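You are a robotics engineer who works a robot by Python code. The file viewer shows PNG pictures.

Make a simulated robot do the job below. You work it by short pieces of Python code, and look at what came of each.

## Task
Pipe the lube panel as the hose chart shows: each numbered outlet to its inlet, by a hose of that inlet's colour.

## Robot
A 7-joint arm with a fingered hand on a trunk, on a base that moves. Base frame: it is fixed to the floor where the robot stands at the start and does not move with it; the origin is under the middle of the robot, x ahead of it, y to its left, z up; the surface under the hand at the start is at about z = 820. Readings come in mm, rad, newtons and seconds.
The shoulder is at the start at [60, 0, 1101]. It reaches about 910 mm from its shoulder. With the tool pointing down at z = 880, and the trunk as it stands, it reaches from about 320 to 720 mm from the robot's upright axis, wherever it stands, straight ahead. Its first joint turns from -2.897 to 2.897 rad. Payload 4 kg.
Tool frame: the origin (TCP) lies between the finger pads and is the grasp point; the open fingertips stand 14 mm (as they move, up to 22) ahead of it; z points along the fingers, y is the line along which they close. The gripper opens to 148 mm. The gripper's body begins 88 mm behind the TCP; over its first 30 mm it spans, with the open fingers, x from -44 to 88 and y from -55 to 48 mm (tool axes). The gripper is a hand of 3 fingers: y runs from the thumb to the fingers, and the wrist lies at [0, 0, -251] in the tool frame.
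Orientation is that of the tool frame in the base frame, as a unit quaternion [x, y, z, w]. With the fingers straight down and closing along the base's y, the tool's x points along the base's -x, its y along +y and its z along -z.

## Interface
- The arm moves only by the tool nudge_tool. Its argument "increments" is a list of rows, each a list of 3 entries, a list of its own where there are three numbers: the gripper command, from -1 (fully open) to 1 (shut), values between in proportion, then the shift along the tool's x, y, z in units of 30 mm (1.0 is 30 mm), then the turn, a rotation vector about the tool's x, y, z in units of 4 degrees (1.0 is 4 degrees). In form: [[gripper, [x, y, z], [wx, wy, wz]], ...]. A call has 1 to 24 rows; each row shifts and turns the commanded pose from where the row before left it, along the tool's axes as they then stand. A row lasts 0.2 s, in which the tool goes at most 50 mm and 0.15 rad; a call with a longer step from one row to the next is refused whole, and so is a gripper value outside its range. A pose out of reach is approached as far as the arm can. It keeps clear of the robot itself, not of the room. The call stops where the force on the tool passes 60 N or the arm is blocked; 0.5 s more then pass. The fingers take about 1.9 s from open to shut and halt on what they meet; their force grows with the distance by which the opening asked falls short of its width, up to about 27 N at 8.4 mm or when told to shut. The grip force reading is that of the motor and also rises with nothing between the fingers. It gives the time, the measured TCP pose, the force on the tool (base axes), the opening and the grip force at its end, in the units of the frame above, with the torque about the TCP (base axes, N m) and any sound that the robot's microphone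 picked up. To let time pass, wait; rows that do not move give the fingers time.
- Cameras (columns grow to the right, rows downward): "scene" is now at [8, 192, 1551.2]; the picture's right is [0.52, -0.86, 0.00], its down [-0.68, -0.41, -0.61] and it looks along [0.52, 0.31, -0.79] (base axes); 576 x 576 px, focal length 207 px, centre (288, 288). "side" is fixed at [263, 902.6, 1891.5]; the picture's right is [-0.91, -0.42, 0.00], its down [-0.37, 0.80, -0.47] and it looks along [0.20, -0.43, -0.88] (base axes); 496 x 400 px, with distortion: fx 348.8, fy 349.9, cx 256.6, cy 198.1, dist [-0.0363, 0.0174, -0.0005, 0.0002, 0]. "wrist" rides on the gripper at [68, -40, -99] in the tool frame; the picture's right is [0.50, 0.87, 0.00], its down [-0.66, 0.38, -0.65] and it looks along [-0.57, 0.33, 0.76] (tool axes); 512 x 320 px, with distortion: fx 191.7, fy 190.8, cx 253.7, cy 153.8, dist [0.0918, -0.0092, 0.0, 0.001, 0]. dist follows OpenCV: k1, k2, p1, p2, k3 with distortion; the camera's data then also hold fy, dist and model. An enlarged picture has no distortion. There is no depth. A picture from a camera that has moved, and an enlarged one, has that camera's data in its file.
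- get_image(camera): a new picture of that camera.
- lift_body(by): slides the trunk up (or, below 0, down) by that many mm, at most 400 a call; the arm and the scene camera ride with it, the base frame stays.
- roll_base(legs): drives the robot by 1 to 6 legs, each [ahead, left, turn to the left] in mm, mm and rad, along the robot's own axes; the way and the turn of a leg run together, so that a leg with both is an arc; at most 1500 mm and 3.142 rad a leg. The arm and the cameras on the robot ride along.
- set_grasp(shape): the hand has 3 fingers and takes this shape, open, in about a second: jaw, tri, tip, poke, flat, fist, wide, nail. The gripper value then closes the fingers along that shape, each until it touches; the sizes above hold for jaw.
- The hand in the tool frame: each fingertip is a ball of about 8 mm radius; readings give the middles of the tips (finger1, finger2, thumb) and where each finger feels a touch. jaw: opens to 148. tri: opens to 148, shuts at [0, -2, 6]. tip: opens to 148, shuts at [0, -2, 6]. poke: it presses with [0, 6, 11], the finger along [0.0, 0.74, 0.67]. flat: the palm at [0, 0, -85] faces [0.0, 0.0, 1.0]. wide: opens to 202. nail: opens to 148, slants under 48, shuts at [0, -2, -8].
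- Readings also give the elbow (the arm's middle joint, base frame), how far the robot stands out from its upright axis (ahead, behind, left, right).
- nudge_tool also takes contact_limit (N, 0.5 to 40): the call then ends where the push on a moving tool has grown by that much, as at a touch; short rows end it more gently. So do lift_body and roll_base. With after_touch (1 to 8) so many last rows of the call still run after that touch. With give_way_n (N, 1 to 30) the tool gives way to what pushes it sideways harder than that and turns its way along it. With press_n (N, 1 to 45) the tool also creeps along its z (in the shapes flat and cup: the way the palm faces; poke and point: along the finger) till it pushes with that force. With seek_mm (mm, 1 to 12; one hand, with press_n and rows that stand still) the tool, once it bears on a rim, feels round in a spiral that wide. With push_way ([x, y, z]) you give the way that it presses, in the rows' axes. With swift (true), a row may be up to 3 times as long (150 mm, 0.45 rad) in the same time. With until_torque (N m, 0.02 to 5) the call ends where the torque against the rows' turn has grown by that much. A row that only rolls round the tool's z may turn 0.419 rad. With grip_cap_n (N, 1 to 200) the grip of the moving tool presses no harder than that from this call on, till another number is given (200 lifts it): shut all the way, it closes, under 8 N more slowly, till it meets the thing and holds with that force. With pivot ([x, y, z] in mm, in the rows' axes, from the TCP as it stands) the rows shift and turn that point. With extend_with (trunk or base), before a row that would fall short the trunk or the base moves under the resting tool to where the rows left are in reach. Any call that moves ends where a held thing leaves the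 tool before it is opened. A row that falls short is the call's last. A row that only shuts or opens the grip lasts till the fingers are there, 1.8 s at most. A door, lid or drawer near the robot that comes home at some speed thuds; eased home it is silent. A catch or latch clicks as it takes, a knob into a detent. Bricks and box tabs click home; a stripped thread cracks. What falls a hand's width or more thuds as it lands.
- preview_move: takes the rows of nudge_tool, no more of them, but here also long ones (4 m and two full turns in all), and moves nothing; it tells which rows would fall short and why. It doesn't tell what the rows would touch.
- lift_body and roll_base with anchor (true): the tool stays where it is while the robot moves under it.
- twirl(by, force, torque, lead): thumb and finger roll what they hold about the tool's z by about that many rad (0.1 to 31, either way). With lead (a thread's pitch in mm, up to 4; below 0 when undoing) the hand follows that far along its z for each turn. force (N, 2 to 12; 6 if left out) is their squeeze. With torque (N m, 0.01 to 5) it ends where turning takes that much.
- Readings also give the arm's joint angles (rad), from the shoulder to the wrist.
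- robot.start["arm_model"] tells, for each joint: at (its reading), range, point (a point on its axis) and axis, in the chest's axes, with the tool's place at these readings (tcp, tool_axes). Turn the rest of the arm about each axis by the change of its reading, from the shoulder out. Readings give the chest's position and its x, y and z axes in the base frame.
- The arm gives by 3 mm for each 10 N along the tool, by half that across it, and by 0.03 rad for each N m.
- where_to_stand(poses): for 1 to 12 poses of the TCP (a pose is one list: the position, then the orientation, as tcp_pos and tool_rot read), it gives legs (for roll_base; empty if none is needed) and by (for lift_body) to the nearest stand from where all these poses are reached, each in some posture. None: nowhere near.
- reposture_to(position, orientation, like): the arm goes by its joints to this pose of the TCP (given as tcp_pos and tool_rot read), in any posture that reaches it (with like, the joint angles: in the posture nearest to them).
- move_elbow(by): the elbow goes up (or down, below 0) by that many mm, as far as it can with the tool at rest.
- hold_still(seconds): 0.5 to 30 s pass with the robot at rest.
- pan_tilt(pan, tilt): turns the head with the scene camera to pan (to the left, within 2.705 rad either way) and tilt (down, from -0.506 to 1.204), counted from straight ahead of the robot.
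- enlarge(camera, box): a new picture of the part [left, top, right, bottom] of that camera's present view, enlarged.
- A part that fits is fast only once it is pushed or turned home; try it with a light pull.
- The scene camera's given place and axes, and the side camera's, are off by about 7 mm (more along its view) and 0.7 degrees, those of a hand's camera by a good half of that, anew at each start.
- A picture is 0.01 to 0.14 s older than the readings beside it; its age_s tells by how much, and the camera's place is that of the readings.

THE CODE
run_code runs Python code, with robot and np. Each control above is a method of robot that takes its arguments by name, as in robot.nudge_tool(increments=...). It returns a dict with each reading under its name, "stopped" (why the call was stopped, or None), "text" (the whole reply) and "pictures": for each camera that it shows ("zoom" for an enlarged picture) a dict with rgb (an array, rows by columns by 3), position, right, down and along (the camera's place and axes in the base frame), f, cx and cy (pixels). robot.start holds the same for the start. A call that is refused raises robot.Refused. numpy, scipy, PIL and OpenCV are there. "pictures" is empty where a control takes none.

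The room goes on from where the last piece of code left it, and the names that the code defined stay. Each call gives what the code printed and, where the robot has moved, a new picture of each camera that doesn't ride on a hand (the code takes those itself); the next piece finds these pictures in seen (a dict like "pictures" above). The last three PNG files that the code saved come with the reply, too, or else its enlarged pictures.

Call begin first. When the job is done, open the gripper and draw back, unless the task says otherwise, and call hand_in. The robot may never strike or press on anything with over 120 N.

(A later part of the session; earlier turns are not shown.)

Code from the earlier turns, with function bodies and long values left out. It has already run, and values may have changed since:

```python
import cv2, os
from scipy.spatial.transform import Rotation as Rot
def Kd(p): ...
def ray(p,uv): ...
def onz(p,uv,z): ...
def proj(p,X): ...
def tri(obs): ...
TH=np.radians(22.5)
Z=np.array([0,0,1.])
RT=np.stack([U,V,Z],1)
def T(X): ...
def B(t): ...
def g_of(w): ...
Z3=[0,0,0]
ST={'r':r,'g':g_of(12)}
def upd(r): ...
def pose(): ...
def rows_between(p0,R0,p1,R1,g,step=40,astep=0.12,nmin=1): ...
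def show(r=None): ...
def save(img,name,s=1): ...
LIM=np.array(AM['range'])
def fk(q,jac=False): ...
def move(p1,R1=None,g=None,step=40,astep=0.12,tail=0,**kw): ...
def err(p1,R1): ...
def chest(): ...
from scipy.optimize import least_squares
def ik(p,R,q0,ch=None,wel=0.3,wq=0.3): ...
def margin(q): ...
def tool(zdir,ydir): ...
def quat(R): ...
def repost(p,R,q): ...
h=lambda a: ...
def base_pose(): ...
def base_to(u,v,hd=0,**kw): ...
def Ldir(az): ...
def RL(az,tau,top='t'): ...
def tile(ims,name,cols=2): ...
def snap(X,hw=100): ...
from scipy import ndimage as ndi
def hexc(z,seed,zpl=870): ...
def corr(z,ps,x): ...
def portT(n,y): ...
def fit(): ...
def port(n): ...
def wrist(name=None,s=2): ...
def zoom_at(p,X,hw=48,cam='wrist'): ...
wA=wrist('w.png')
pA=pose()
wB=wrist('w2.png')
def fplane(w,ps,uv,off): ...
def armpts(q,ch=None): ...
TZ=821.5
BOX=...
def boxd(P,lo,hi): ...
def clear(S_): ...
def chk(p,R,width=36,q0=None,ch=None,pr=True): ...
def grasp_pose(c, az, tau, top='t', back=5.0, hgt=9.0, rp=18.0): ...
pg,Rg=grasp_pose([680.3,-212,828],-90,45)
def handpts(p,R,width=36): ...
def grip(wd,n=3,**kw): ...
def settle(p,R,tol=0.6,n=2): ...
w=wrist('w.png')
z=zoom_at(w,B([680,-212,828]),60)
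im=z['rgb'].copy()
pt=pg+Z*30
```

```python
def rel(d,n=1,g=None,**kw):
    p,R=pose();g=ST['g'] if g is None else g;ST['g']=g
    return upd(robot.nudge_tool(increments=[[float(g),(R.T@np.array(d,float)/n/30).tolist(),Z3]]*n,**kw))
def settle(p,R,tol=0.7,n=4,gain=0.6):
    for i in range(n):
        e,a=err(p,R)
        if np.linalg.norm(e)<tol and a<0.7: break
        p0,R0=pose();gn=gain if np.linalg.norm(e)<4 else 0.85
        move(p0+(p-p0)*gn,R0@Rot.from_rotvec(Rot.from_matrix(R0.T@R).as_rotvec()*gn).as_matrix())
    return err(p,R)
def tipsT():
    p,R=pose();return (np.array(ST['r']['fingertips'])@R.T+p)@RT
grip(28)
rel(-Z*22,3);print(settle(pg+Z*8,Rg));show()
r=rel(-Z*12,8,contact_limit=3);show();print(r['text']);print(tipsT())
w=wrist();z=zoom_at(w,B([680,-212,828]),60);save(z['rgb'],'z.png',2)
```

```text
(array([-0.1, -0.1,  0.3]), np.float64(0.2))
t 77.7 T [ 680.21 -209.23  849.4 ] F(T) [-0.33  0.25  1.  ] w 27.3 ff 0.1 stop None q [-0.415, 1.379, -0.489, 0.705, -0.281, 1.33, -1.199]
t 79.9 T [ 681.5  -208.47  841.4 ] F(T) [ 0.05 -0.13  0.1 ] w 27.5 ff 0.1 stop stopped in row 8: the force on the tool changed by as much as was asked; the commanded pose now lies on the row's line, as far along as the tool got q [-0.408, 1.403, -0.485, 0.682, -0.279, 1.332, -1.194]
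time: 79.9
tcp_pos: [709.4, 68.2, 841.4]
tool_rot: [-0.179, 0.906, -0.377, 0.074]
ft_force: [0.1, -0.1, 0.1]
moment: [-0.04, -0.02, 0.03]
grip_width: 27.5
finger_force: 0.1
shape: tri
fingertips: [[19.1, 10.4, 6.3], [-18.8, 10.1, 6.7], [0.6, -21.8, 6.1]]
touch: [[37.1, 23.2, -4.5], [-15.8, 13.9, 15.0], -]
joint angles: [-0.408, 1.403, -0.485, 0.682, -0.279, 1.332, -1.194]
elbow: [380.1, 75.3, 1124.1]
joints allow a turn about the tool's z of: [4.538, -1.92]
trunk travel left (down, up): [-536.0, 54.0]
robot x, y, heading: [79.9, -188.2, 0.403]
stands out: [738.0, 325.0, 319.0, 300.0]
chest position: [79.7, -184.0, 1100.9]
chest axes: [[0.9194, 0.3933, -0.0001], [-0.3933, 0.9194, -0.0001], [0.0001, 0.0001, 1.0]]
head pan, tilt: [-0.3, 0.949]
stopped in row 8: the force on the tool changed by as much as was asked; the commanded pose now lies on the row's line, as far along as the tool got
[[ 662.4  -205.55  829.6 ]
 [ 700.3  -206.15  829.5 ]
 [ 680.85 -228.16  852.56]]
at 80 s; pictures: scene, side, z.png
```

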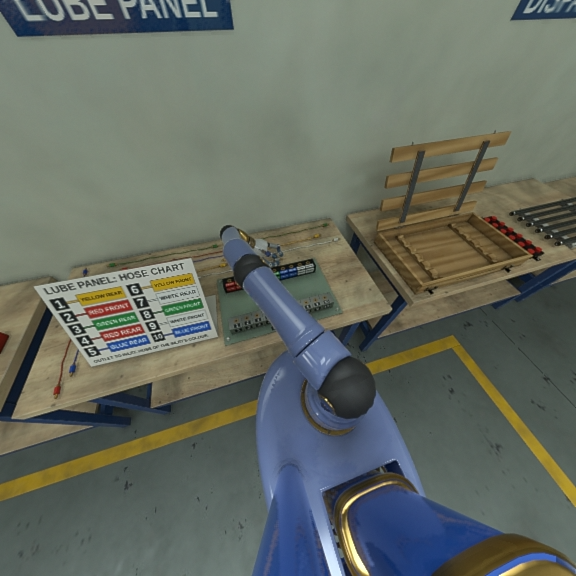

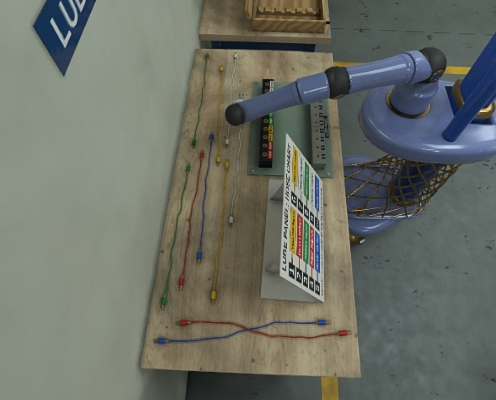

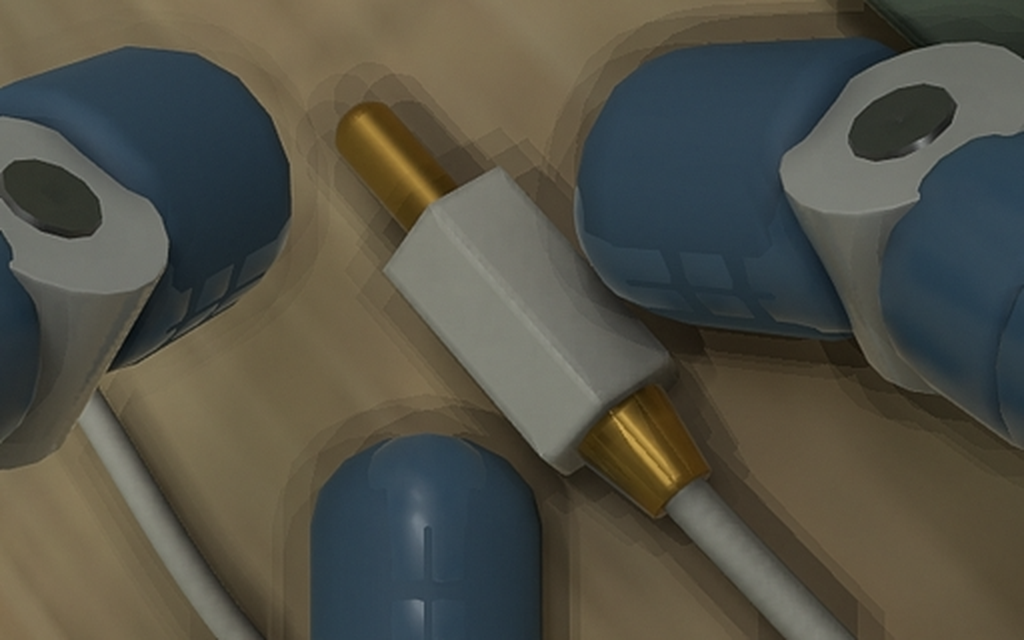

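```python
def tl(r=None):
    r=r or ST['r'];print('  tips',r['fingertips'],'touch',r.get('touch'),[l for l in r['text'].split('\n') if 'sound' in l or 'heard' in l])
def handview(hw=60):
    w=wrist();p,R=pose();return zoom_at(w,p+R@np.array([0,3,8.]),hw)
grip(21,2);show();tl()
r=rel(-Z*3,3,contact_limit=2);show();tl();print(tipsT())
za=handview()
grip(None,3);show();tl();zb=handview()
rel(Z*8,2);show();tl();zc=handview()
rel(Z*40,4);show();tl();zd=handview()
tile([za,zb,zc,zd],'z.png')
```

```text
t 81.2 T [ 681.24 -208.58  842.  ] F(T) [0.56 0.31 0.5 ] w 21.0 ff 0.1 stop None q [-0.41, 1.398, -0.485, 0.689, -0.281, 1.328, -1.194]
  tips [[16.8, 10.9, 5.8], [-16.6, 11.4, 6.9], [0.0, -20.4, 7.2]] touch [None, [-13.4, 14.0, 15.7], None] []
t 82.6 T [ 682.93 -208.41  839.5 ] F(T) [-0.07  0.35  1.6 ] w 20.9 ff 0.2 stop stopped in row 3: the force on the tool changed by as much as was asked; the commanded pose now lies on the row's line, as far along as the tool got q [-0.41, 1.405, -0.485, 0.684, -0.281, 1.33, -1.192]
  tips [[15.8, 9.1, 5.8], [-15.6, 9.0, 6.1], [-0.5, -18.8, 5.8]] touch [[12.0, 11.9, 14.8], [-12.0, 12.2, 15.6], None] []
[[ 667.13 -206.06  828.97]
 [ 698.53 -206.44  828.8 ]
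 [ 683.39 -225.78  848.75]]
t 84.1 T [ 682.98 -208.54  839.6 ] F(T) [ 0.41 -0.06  1.5 ] w 7.1 ff 6.1 stop None q [-0.41, 1.405, -0.485, 0.684, -0.281, 1.33, -1.192]
  tips [[10.9, 4.3, 4.0], [-11.2, 3.8, 5.6], [0.2, -5.6, 4.7]] touch [[6.0, 5.1, 7.2], [-4.5, 4.8, 5.7], [-1.0, -0.7, 6.3]] []
t 85.0 T [ 681.06 -209.26  846.2 ] F(T) [-0.02 -0.32 -0.1 ] w 6.5 ff 12.3 stop None q [-0.412, 1.389, -0.485, 0.693, -0.283, 1.333, -1.197]
  tips [[11.1, 5.7, 5.4], [-9.9, 5.5, 4.9], [-0.1, -3.0, 2.9]] touch [[5.8, 6.3, 8.6], [-6.0, 5.8, 8.5], None] []
t 86.3 T [ 681.74 -209.97  886.5 ] F(T) [-0.15  0.17 -1.  ] w 6.5 ff 22.5 stop None q [-0.422, 1.304, -0.489, 0.747, -0.293, 1.353, -1.23]
  tips [[10.9, 4.2, 4.7], [-9.8, 4.6, 4.1], [0.5, -2.3, 2.1]] touch [[6.3, 5.5, 9.9], [-6.7, 6.0, 9.6], None] []
at 86 s; pictures: scene, side, z.png
```

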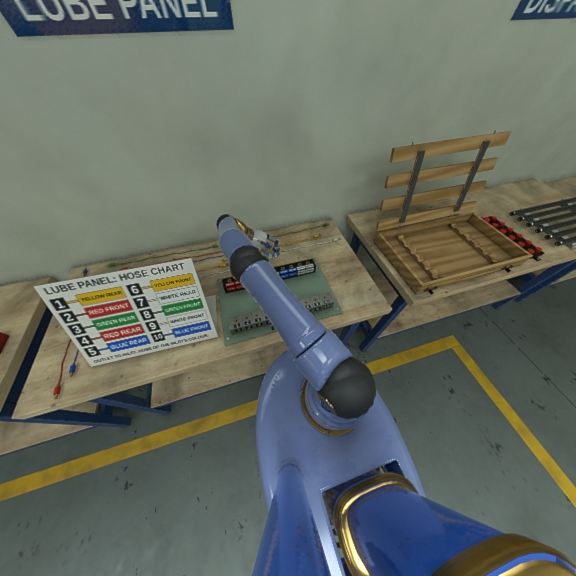

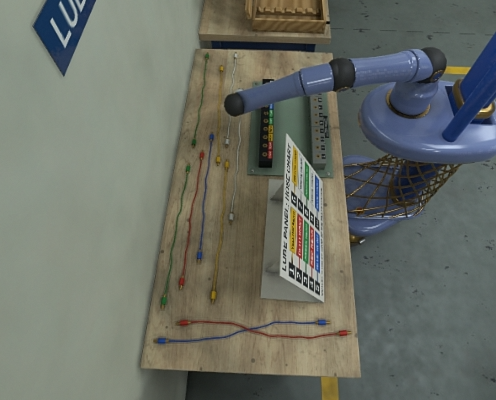

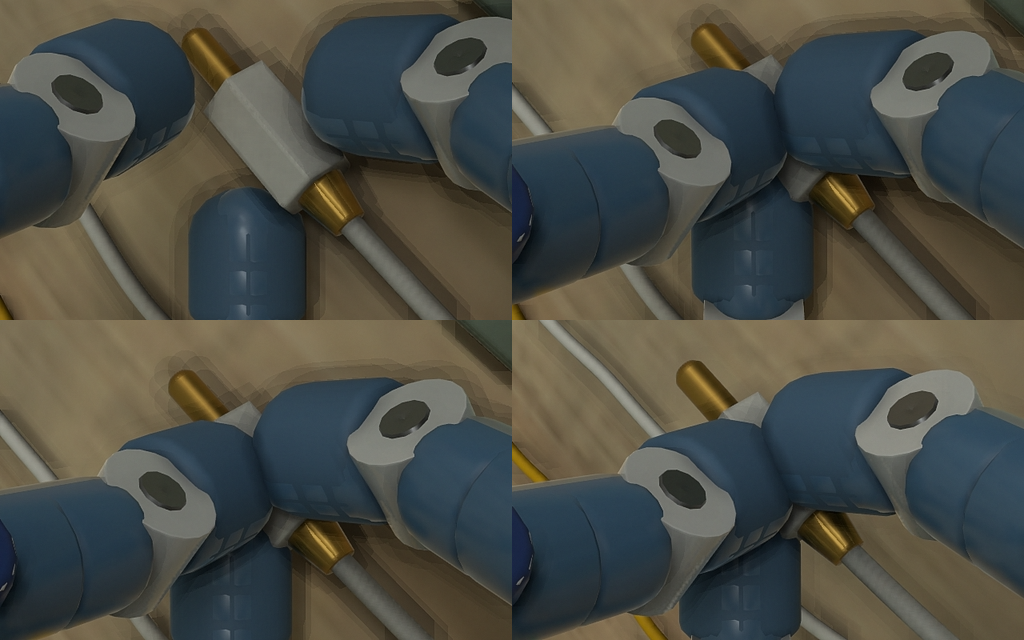

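```python
def intool(z,uv,x=0.):
    p,R=pose();o,v=ray(z,uv);o=R.T@(o-p);v=R.T@v
    return o+v*(x-o[0])/v[0]
a=intool(zd,(170,44));b=intool(zd,(341,233));print(a,b,np.linalg.norm(a-b),np.degrees(np.arctan2((a-b)[2],-(a-b)[1])))
a=intool(za,(187,31));b=intool(za,(354,224));print(a,b,np.linalg.norm(a-b),np.degrees(np.arctan2((a-b)[2],-(a-b)[1])))
def ext(X=None,hs=48,hd=42):
    if X is None:X=pose()[0]
    sc=robot.get_image(camera='scene')['pictures']['scene'];sd=robot.get_image(camera='side')['pictures']['side']
    return zoom_at(sc,X,hs,'scene'),zoom_at(sd,X,hd,'side')
r=move(B([660,-260,960]),RL(-90,10),step=25);show();tl()
e1,e2=ext();ze=handview()
tile([e1,e2,ze],'z.png')
```

```text
[  0.   -14.73  31.21] [ 0.   18.1  -0.53] 45.66072895237691 44.03604560154165
[ 0.   21.99 68.02] [ 0.   54.77 33.67] 47.479095538361705 46.34568019576396
t 88.1 T [ 657.74 -259.02  960.1 ] F(T) [-0.32  0.02 -1.  ] w 6.1 ff 27.1 stop None q [-0.075, 0.874, -0.222, 1.079, -0.005, 1.185, -1.63]
  tips [[10.9, 4.2, 4.7], [-9.8, 4.6, 4.1], [0.0, -1.3, 2.0]] touch [[6.4, 5.6, 11.0], [-6.3, 6.0, 11.1], [0.1, 1.1, 6.8]] []
at 88 s; pictures: scene, side, z.png
```

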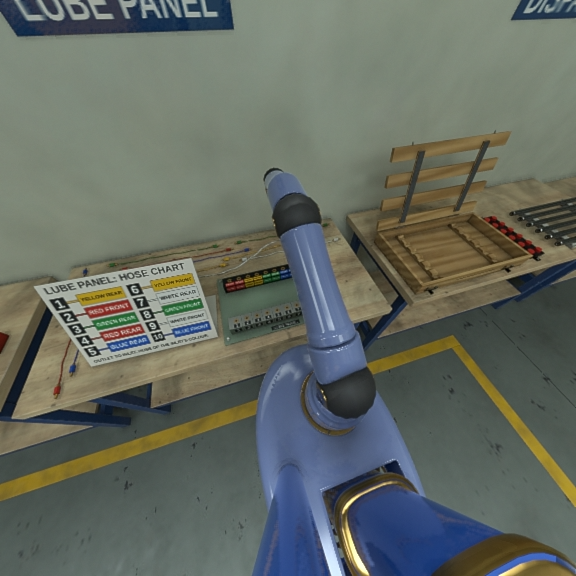

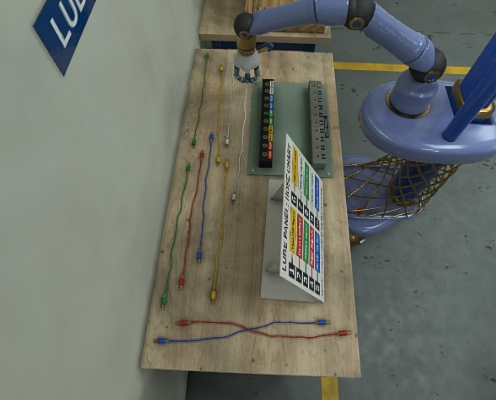

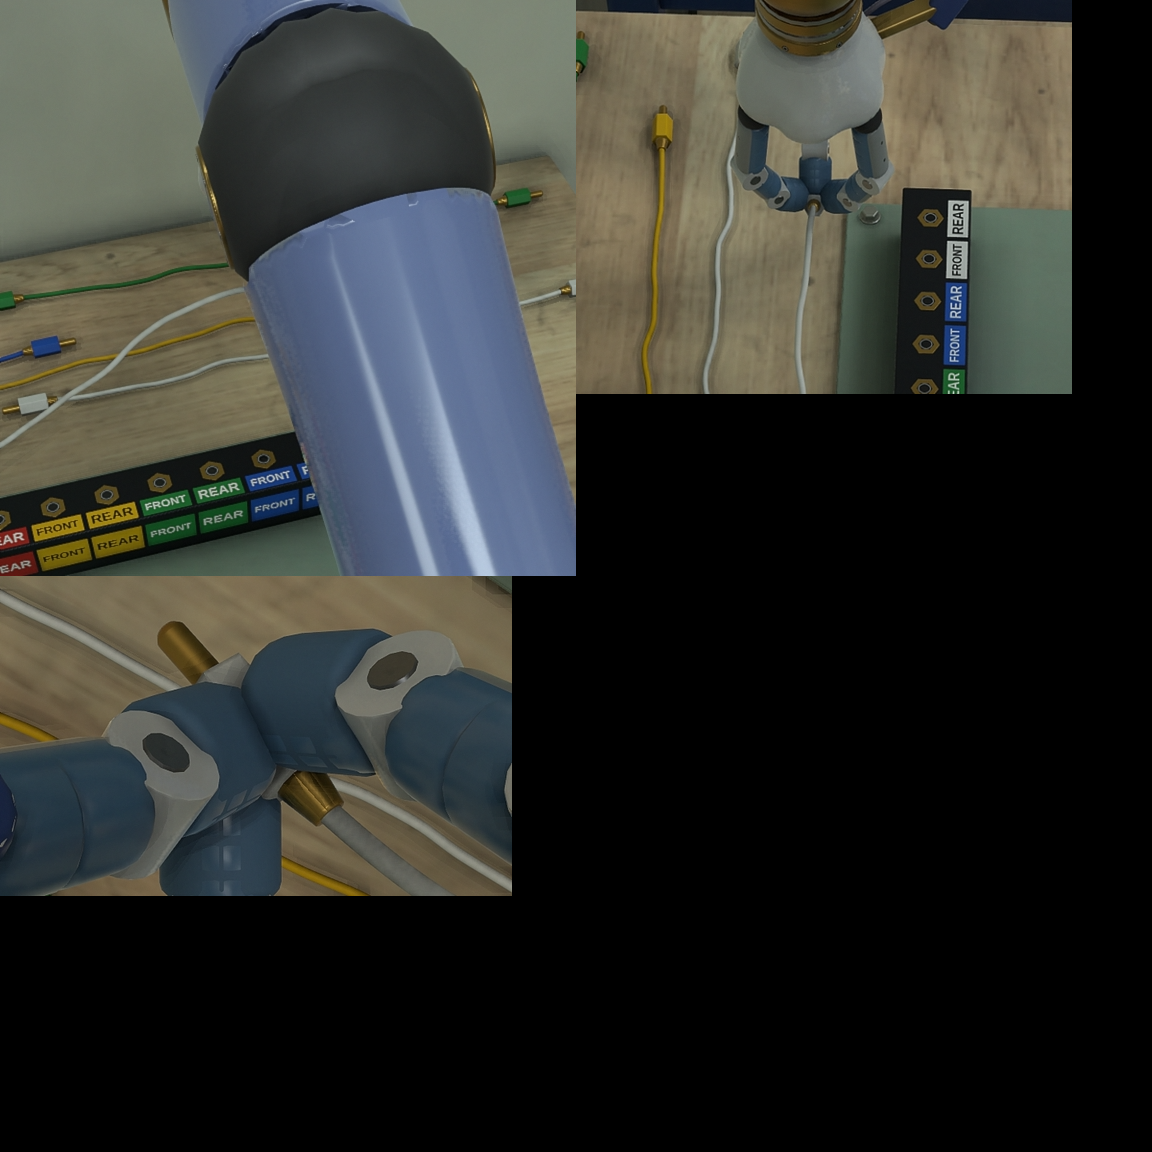

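```python
r=move(B([660,-300,885]),RL(-90,25),step=25);show();tl()
r=base_to(10,-420,anchor=True);show();tl()
r=upd(robot.pan_tilt(pan=-0.1,tilt=0.85));tl()
e1,e2=ext();ze=handview()
a=intool(ze,(170,50));print(a)
tile([e1,e2,ze],'z.png')
```

```text
t 89.4 T [ 660.05 -299.7   884.2 ] F(T) [-0.77 -0.55  0.9 ] w 6.1 ff 27.1 stop None q [-0.173, 1.028, -0.342, 1.124, -0.166, 1.026, -1.485]
  tips [[10.9, 4.2, 4.7], [-9.8, 4.6, 4.1], [0.0, -1.3, 2.0]] touch [[6.1, 6.8, 11.3], [-5.8, 6.1, 10.5], [-0.7, 1.1, 7.0]] []
base (array([   8.93, -417.71, 1099.4 ]), np.float64(-0.030423632175487384)) None [165.7, -382.1, 0.394]
t 94.4 T [ 659.76 -298.07  885.  ] F(T) [ 0.29 -0.34 -0.5 ] w 6.1 ff 27.6 stop None q [-0.48, 1.168, -0.305, 0.815, -0.127, 1.333, -1.197]
  tips [[10.9, 4.2, 4.7], [-9.8, 4.6, 4.1], [0.0, -1.3, 2.0]] touch [[6.2, 5.4, 11.5], [-5.2, 5.4, 10.6], [-0.1, 1.2, 6.9]] []
  tips [[10.9, 4.2, 4.7], [-9.8, 4.6, 4.1], [0.0, -1.3, 2.0]] touch [[5.3, 5.9, 10.3], [-6.4, 5.5, 10.7], [0.1, -0.2, 7.0]] []
[  0.   -14.35  28.99]
at 96 s; pictures: scene, side, z.png
```

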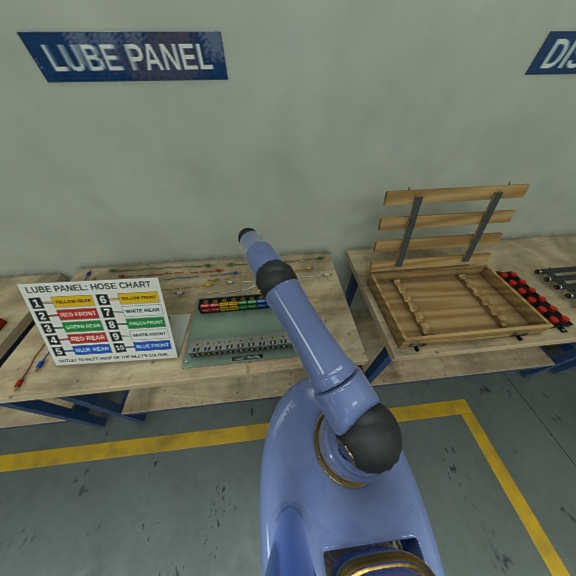

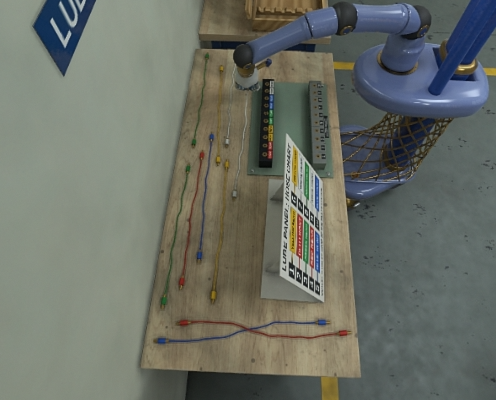

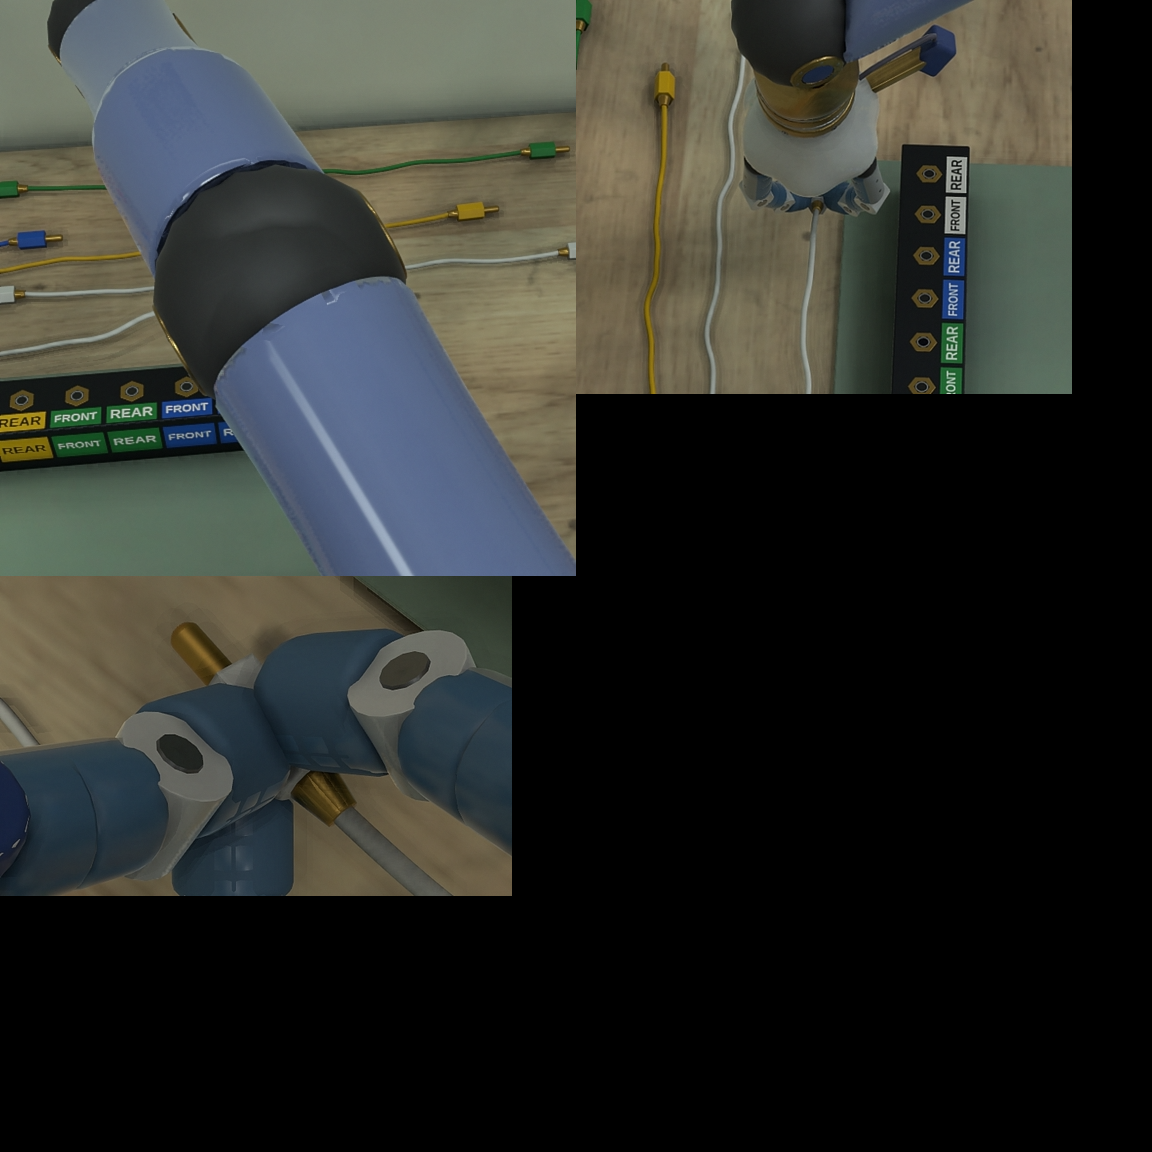

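```python
def now():
    return upd(robot.hold_still(seconds=0.5))
now();w=wrist();p,R=pose()
CAMT={'position':R.T@(w['position']-p),**{k:R.T@w[k] for k in('right','down','along')}};print(CAMT)
def handview(box=(200,122,320,197)):
    z=dict(robot.enlarge(camera='wrist',box=list(box))['pictures']['zoom']);z.update(CAMT);return z
def inplane(z,uv,x=0.):
    o,v=ray(z,uv);return o+v*(x-o[0])/v[0]
P1=B([660,-340,900]);R1=RL(-90,-46);chk(P1,R1,10)
r=move(P1,R1,step=25,astep=0.1);show();tl()
e1,e2=ext(B([660,-200,900]),70,70);ze=handview()
tile([e1,e2,ze],'z.png')
```

```text
{'position': array([ 64.46, -40.18, -98.19]), 'right': array([ 0.5 ,  0.86, -0.  ]), 'down': array([-0.65,  0.37, -0.66]), 'along': array([-0.57,  0.33,  0.75])}
q [ 0.23  1.08  0.12  1.1   0.74  1.23 -2.09] e 0.0 marg 0.77 hand {} arm {}
t 99.1 T [ 660.06 -338.35  899.1 ] F(T) [ 0.05 -0.13 -0.2 ] w 6.1 ff 27.5 stop None q [0.34, 1.098, 0.337, 1.103, 0.539, 1.169, -2.0]
  tips [[10.9, 4.2, 4.7], [-11.4, 3.9, 4.9], [0.2, 0.3, 2.2]] touch [[6.1, 5.9, 10.7], [-6.2, 6.3, 10.8], [-0.8, 1.2, 6.8]] []
at 99 s; pictures: scene, side, z.png
```

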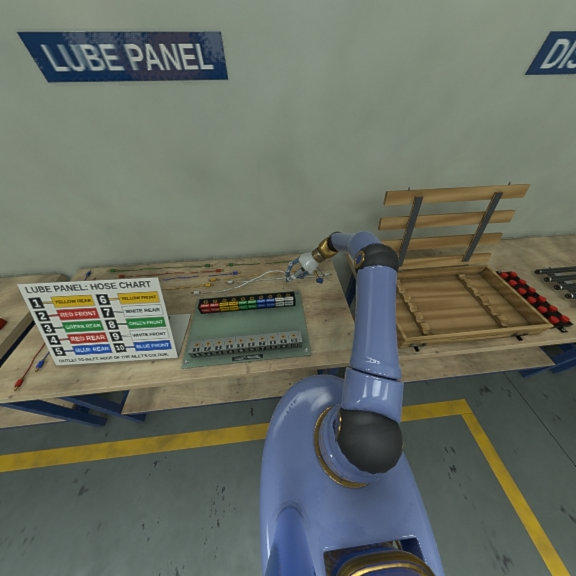

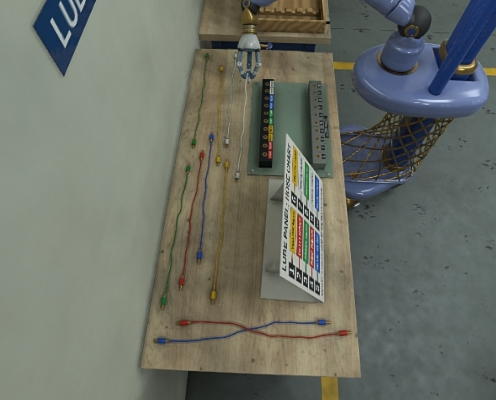

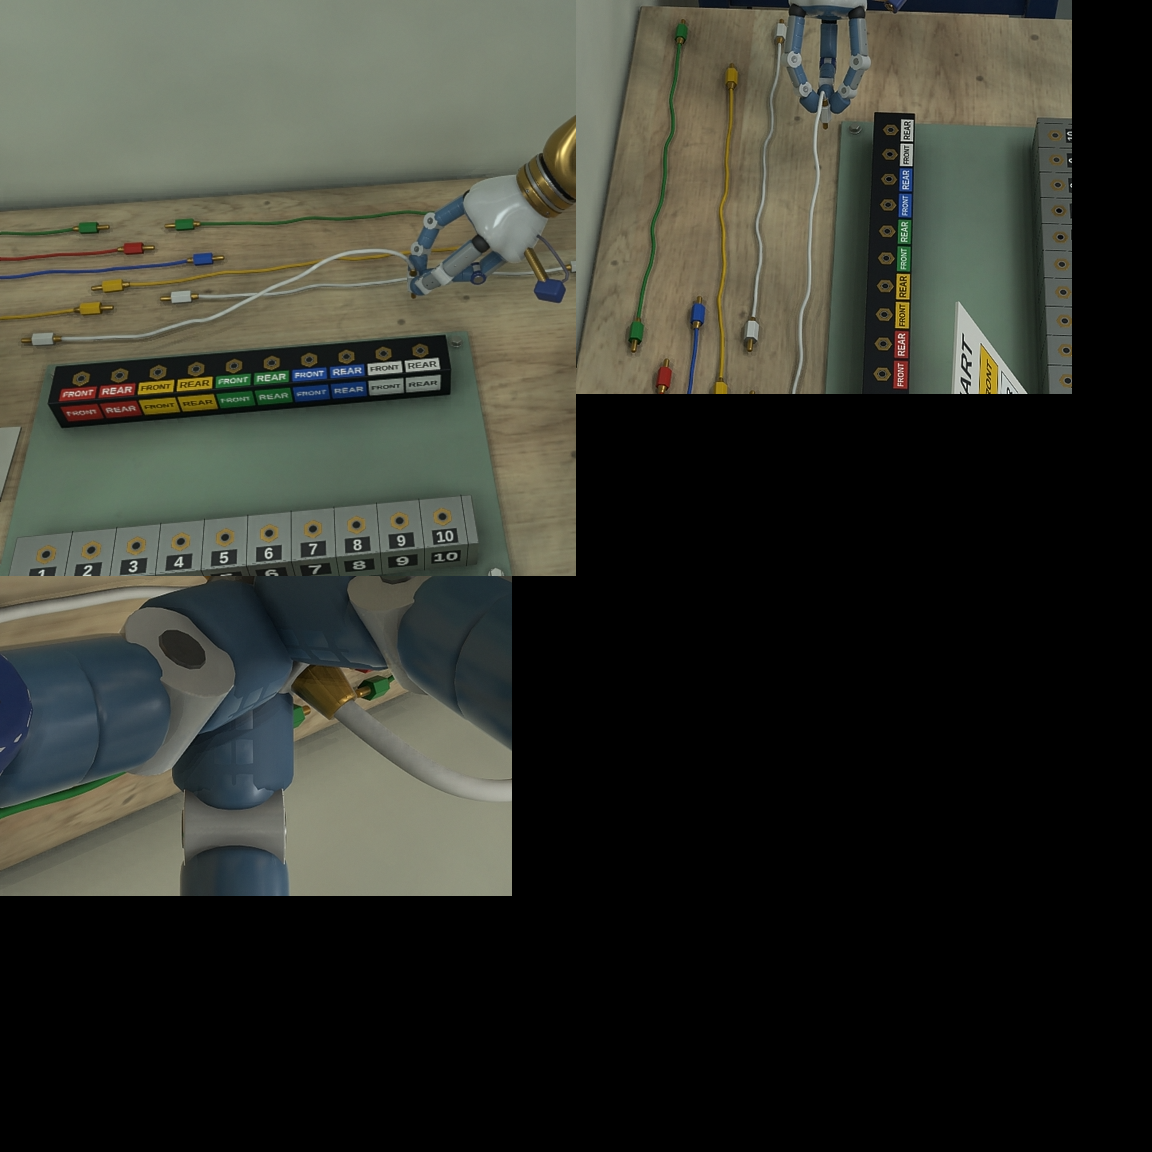

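```python
def corrw(z,x):
    o=dict(z);A=np.stack([z['right'],z['down'],z['along']],1);dR=A@Rot.from_rotvec(np.radians(x[3:6])).as_matrix()@A.T
    o['position']=z['position']+A@x[:3]
    for k in('right','down','along'):o[k]=dR@z[k]
    return o
XW={'side':np.zeros(6),'scene':np.zeros(6)}
def cam(c): return corrw(robot.get_image(camera=c)['pictures'][c],XW[c])
def zoomw(c,X,hw,p=None):
    p=p or cam(c);uv=proj(p,X)[0];Hh,Ww=p['rgb'].shape[:2];hh=hw*Hh/Ww
    x=np.clip(uv[0],hw,Ww-hw);y=np.clip(uv[1],hh,Hh-hh)
    return corrw(robot.enlarge(camera=c,box=[int(x-hw),int(y-hh),int(x+hw),int(y+hh)])['pictures']['zoom'],XW[c])
def mark(z,pts,col=(255,0,0),s=1,rad=2):
    im=z['rgb'] if isinstance(z,dict) else z
    im=cv2.resize(im,None,fx=s,fy=s,interpolation=cv2.INTER_CUBIC) if s!=1 else im.copy()
    for X in pts:
        uv=(proj(z,X)[0]+.5)*s-.5
        cv2.circle(im,(int(round(uv[0])),int(round(uv[1]))),rad,col,-1)
    return im
names=[a+str(k) for a in 'oi' for k in range(1,11)]
zs1=zoomw('side',B([490,-155,870]),60);zs2=zoomw('scene',B([490,-155,870]),62)
save(mark(zs1,[port(n) for n in names],s=2),'a.png');save(mark(zs2,[port(n) for n in names],s=2),'b.png')
```

```text
at 99 s; pictures: a.png, b.png
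```

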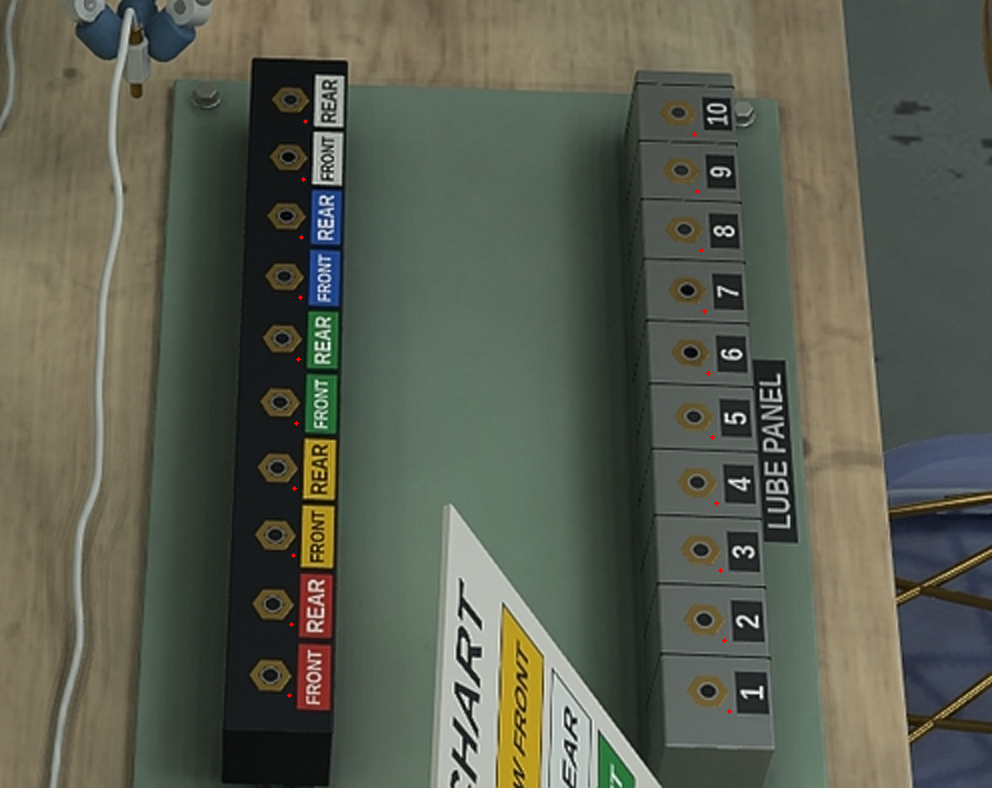

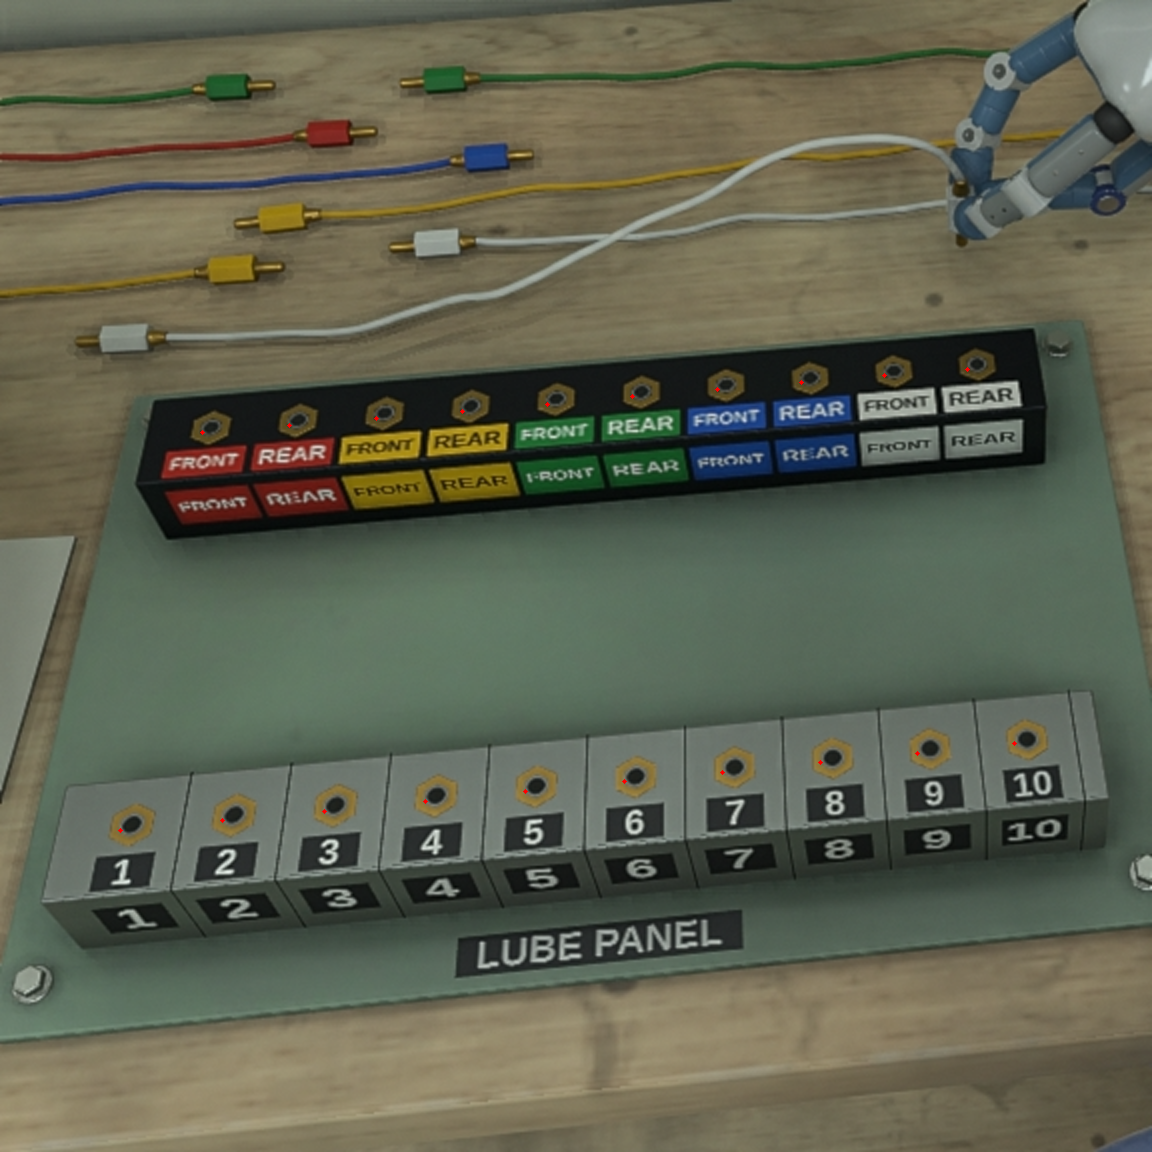

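```python
def hexc2(z,seed,rad=12):
    im=z['rgb'].astype(float);x0,y0=int(seed[0])-rad,int(seed[1])-rad
    sub=im[y0:y0+2*rad+1,x0:x0+2*rad+1];d=sub[...,0]-sub[...,2]
    m=ndi.binary_fill_holes(ndi.binary_closing(np.pad(d>0.55*np.percentile(d,90),2)))[2:-2,2:-2]
    lab,n=ndi.label(m);l=lab[rad,rad]
    if l==0:return None
    ys,xs=np.nonzero(lab==l);return np.array([xs.mean()+x0,ys.mean()+y0])
EXO={'side':[],'scene':[]}
for c,z,off,rad in(('side',zs1,(-8.5,-10.5),13),('scene',zs2,(5,-2.5),15)):
    for n in names:
        uv=hexc2(z,proj(z,port(n))[0]+off,rad)
        if uv is not None: EXO[c].append((z,port(n),uv))
    def res(x): return np.concatenate([np.concatenate([(proj(corrw(z_,x),X)[0]-uv)/0.4 for z_,X,uv in EXO[c]]),x[:3]/6,x[3:]/0.6])
    s=least_squares(res,np.zeros(6),loss='soft_l1');print(c,len(EXO[c]),s.x,np.abs(s.fun[:-6]*.4).mean());XW[c]=s.x
now();p,R=pose()
e1=zoomw('scene',p,24);e2=zoomw('side',p,24);ze=handview((192,95,312,170))
tile([e1,e2,ze],'z.png');print(T(p))
```

```text
side 20 [ 9.97 -4.56 -8.55 -0.66 -0.1  -0.08] 0.07601426713597785
scene 18 [-5.65  2.75  0.23  0.07  0.09 -0.01] 0.47350408255172777
[ 660.   -338.76  899.  ]
at 100 s; pictures: scene, side, z.png
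```

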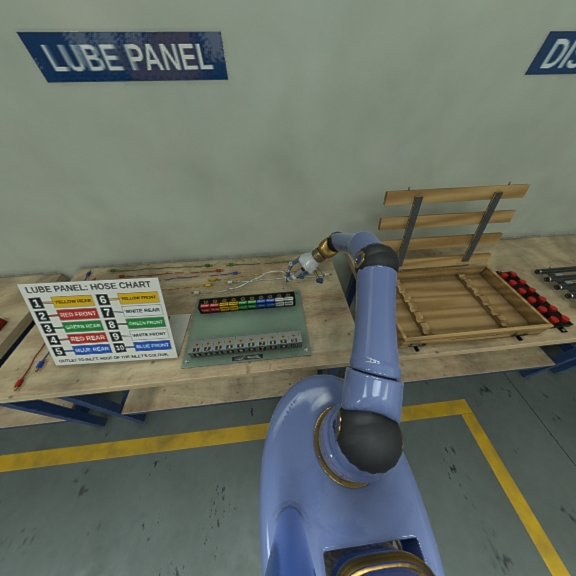

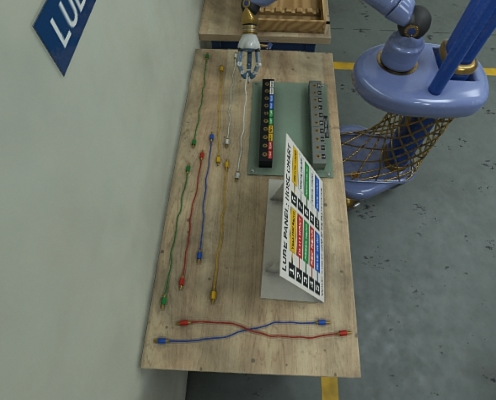

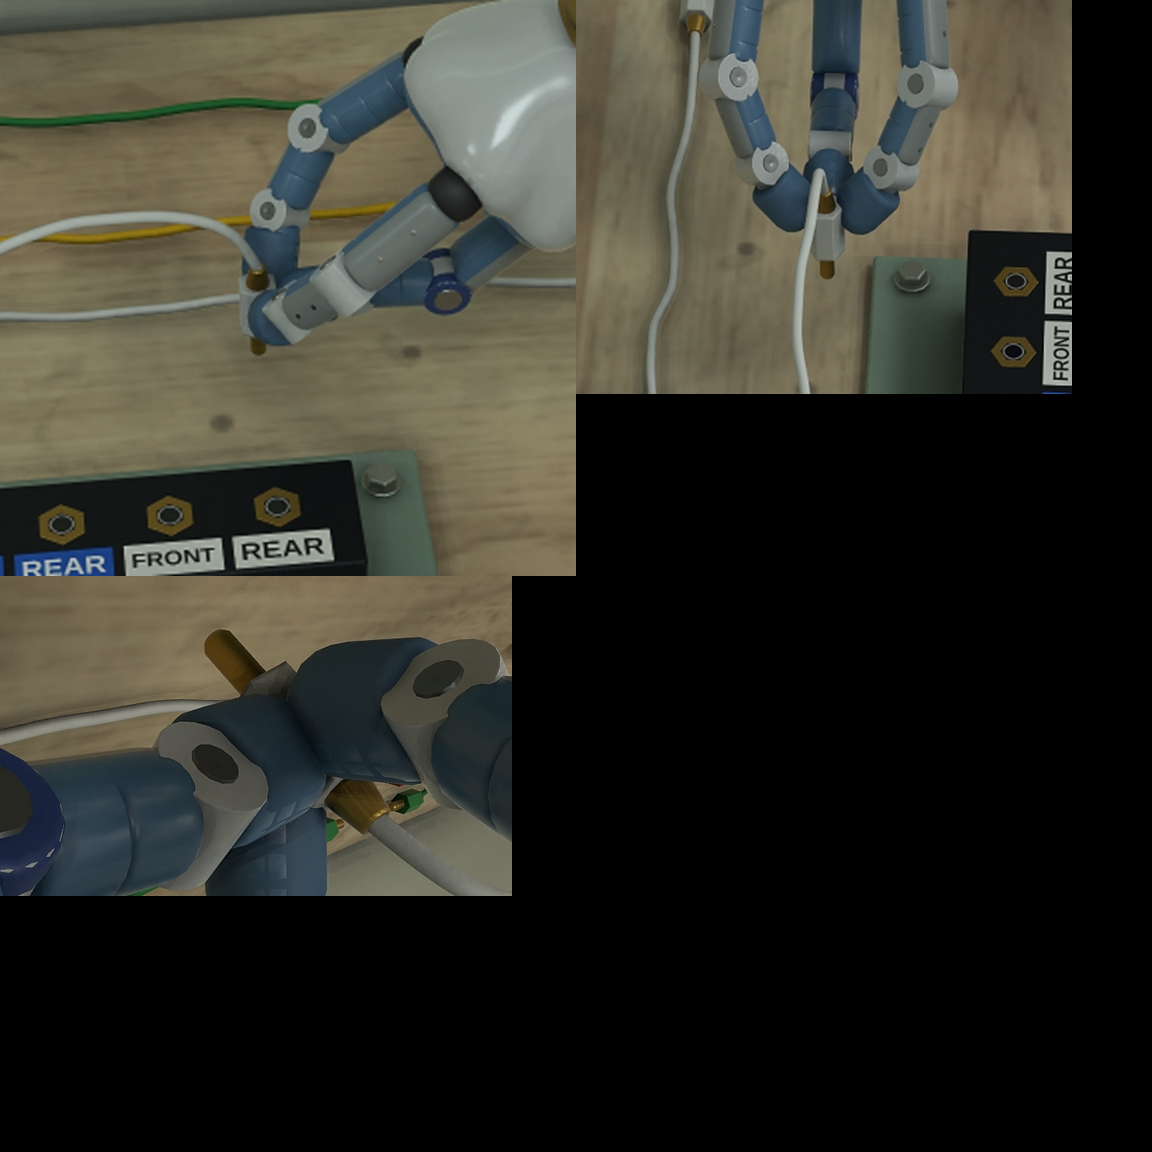

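```python
def toworld(z):
    p,R=pose();o=dict(z);o['position']=p+R@z['position']
    for k in('right','down','along'):o[k]=R@z[k]
    return o
zw=toworld(ze)
for nm,a,b,c in(('tip',(258,353),(251,277),(213,62)),('fer',(257,272),(250,193),(377,245))):
    X,e=tri([(e1,a),(e2,b)]);print(nm,T(X),R.T@(X-p),e,'| wrist only',inplane(ze,c),T(p+R@inplane(ze,c)))
    X,e=tri([(e1,a),(e2,b),(zw,c)]);print('   3:',R.T@(X-p),e)
```

```text
tip [ 661.45 -327.7   869.72] [ -1.36 -13.4   28.28] [0.01, 0.01] | wrist only [  0.   -12.57  29.27] [ 660.09 -326.42  869.63]
   3: [ -0.61 -12.79  28.31] [0.46, 0.72, 0.98]
fer [ 660.83 -327.49  913.48] [-0.86 18.24 -1.93] [0.06, 0.06] | wrist only [ 0.   18.11 -1.16] [ 659.97 -327.02  912.85]
   3: [-0.53 18.2  -1.72] [0.32, 0.45, 0.77]
at 100 s; pictures: none, as the robot has not moved
```

```python
def chat(u,v,z=None,hd=0):
    return B([u,v,z or chest()[0][2]]),Rot.from_rotvec([0,0,TH+np.radians(hd)]).as_matrix()
PL={'tip':np.array([-0.4,-12.7,28.7]),'dir':None}
d_=np.array([0,-30.9,30.2]);PL['dir']=d_/np.linalg.norm(d_)
def ins_pose(X,az,top='t'):
    # pose with the plug upright and its tip at X (base frame)
    R=RL(az,-45,top);d=R@PL['dir'];ax=np.cross(d,-Z);s_=np.linalg.norm(ax)
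    R=Rot.from_rotvec(ax/max(s_,1e-9)*np.arctan2(s_,d@-Z)).as_matrix()@R
    return X-R@PL['tip'],R
def evalpath(wps,ch=None,q0=None,width=12,pr=True,n=4,start=None):
    q=np.array(ST['r']['joint angles'] if q0 is None else q0);p0,R0=start or pose();worst=9;we=0
    for p1,R1 in wps:
        rv=Rot.from_matrix(R0.T@R1).as_rotvec();mm=9;ee=0;cl={}
        for f in np.linspace(0,1,n+1)[1:]:
            p=p0+(p1-p0)*f;R=R0@Rot.from_rotvec(rv*f).as_matrix()
            q,e,hc,ac=chk(p,R,width,q,ch,False);mm=min(mm,margin(q).min());ee=max(ee,e)
            for k in hc:
                if hc[k]<15: cl['h_'+k]=min(cl.get('h_'+k,99),round(hc[k]))
                if ac[k]<50: cl['a_'+k]=min(cl.get('a_'+k,99),round(ac[k]))
        if pr: print(T(p1).round(),q,'m %.2f e %.1f'%(mm,ee),cl)
        p0,R0=p1,R1;worst=min(worst,mm);we=max(we,ee)
    return q,worst,we
for ch,az in((None,165),(None,180),(chat(-60,-420),180),(chat(0,-500),180)):
    print(az)
    evalpath([(B([580,-430,990]),RL(-100,-30)),(B([470,-320,990]),RL(-150,-40)),ins_pose(port('o7')+Z*40,az),ins_pose(port('o7')-Z*14,az)],ch)
```

```text
165
[ 580. -430.  990.] [ 0.26  0.6  -0.01  1.57  0.59  1.11 -1.97] m 0.86 e 0.0 {}
[ 470. -320.  990.] [ 0.1   0.06  0.17  2.51  1.81  0.29 -2.18] m 0.06 e 0.0 {}
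[ 383. -209.  940.] [-2.09  0.7  -1.17  2.45  2.46 -0.21 -1.13] m 0.01 e 18.7 {}
[ 383. -209.  886.] [-1.56  0.59 -0.53  2.44  1.58 -0.49 -0.23] m 0.11 e 0.0 {'h_oblock': -7}
180
[ 580. -430.  990.] [ 0.26  0.6  -0.01  1.57  0.59  1.11 -1.97] m 0.86 e 0.0 {}
[ 470. -320.  990.] [ 0.1   0.06  0.17  2.51  1.81  0.29 -2.18] m 0.06 e 0.0 {}
[ 383. -212.  940.] [-2.16  0.79 -1.32  2.56  2.49  0.1  -1.37] m 0.01 e 26.2 {}
[ 383. -212.  886.] [-2.09  1.08 -1.2   2.56  2.49  0.32 -1.16] m 0.01 e 10.6 {'h_oblock': -7}
180
[ 580. -430.  990.] [ 0.22  0.79 -0.02  1.21  0.57  1.23 -1.85] m 0.65 e 0.0 {}
[ 470. -320.  990.] [ 0.07  0.22  0.14  2.28  1.58  0.26 -1.96] m 0.28 e 0.0 {}
[ 383. -212.  940.] [-1.89  0.82 -1.27  2.45  2.47  0.23 -1.47] m 0.08 e 0.0 {}
[ 383. -212.  886.] [-1.85  1.11 -1.21  2.45  2.48  0.43 -1.26] m 0.11 e 0.0 {'h_oblock': -7}
180
[ 580. -430.  990.] [ 0.1   0.58 -0.01  1.6   0.63  1.02 -1.85] m 0.95 e 0.0 {}
[ 470. -320.  990.] [-0.45  0.12 -0.1   2.43  2.24  0.15 -2.37] m 0.14 e 0.0 {}
[ 383. -212.  940.] [-2.08  0.75 -1.14  2.35  2.46 -0.09 -1.28] m 0.08 e 0.0 {}
[ 383. -212.  886.] [-2.04  0.97 -1.07  2.34  2.46  0.06 -1.12] m 0.21 e 0.0 {'h_oblock': -7}
at 100 s; pictures: none, as the robot has not moved
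```

```python
def ik(p,R,q0,ch=None,wel=3,wq=0.5):
    c,A=ch or chest()
    pl=A.T@(p-c);Rl=A.T@R
    q0=np.clip(np.array(q0,float),LIM[:,0]+.02,LIM[:,1]-.02)
    def f(q):
        pp,RR,J,ps=fk(q,True)
        m=np.minimum(q-LIM[:,0],LIM[:,1]-q)
        return np.concatenate([(pp-pl),300*Rot.from_matrix(RR@Rl.T).as_rotvec(),wq*(q-q0),3*np.maximum(0,0.25-m[[0,1,2,4,5,6]]),[wel*(345-ps[3][2])/100,0.4*q[2]]])
    s=least_squares(f,q0,bounds=(LIM[:,0]+.005,LIM[:,1]-.005),max_nfev=60,xtol=1e-5,ftol=1e-5)
    return s.x,np.linalg.norm(s.fun[:6])
for ch,az in((None,150),(chat(0,-600),180),(chat(-60,-560),170),(chat(-150,-420),160)):
    print(az)
    evalpath([(B([580,-430,990]),RL(-100,-20)),(B([470,-300,990]),RL(-180,-10)),ins_pose(port('o7')+Z*40,az),ins_pose(port('o7')-Z*14,az)],ch)
```

```text
150
[ 580. -430.  990.] [ 0.19  0.56 -0.01  1.56  0.41  1.06 -1.8 ] m 0.82 e 0.2 {}
[ 470. -300.  990.] [-0.38  0.22 -0.06  2.07 -0.06  0.69  0.36] m 0.50 e 0.0 {}
[ 384. -206.  940.] [-1.09  0.42 -0.01  2.28 -1.15  0.9   2.56] m 0.23 e 0.0 {}
[ 384. -206.  886.] [-1.08  0.58 -0.    2.28 -1.27  0.84  2.75] m 0.25 e 0.1 {'h_oblock': -7}
180
[ 580. -430.  990.] [-0.17  0.58 -0.01  1.53  0.41  0.95 -1.46] m 1.00 e 0.2 {}
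[ 470. -300.  990.] [-0.7   0.46 -0.02  1.69 -0.13  0.86  0.76] m 0.81 e 0.0 {}
[ 383. -212.  940.] [-1.22  0.55 -0.01  2.02 -1.32  0.76  2.31] m 0.55 e 0.1 {}
[ 383. -212.  886.] [-1.22  0.68 -0.    2.01 -1.45  0.74  2.5 ] m 0.50 e 0.1 {'h_oblock': -7}
170
[ 580. -430.  990.] [-0.08  0.75 -0.    1.23  0.38  1.1  -1.48] m 0.78 e 0.5 {}
[ 470. -300.  990.] [-0.56  0.53 -0.02  1.57 -0.1   0.89  0.61] m 0.96 e 0.1 {}
[ 383. -210.  940.] [-1.08  0.59 -0.01  1.94 -1.26  0.79  2.27] m 0.63 e 0.1 {}
[ 383. -210.  886.] [-1.08  0.72 -0.    1.93 -1.38  0.76  2.44] m 0.57 e 0.1 {'h_oblock': -7}
160
[ 580. -430.  990.] [ 0.14  1.25  0.    0.26  0.35  1.6  -1.52] m 0.19 e 51.7 {}
[ 470. -300.  990.] [-0.24  0.62 -0.01  1.42 -0.04  0.93  0.25] m 0.79 e 0.3 {}
[ 384. -208.  940.] [-0.74  0.54 -0.01  2.03 -1.43  0.69  2.3 ] m 0.53 e 0.0 {}
[ 384. -208.  886.] [-0.73  0.68 -0.    2.03 -1.59  0.68  2.51] m 0.49 e 0.1 {'h_oblock': -7}
at 100 s; pictures: none, as the robot has not moved
```

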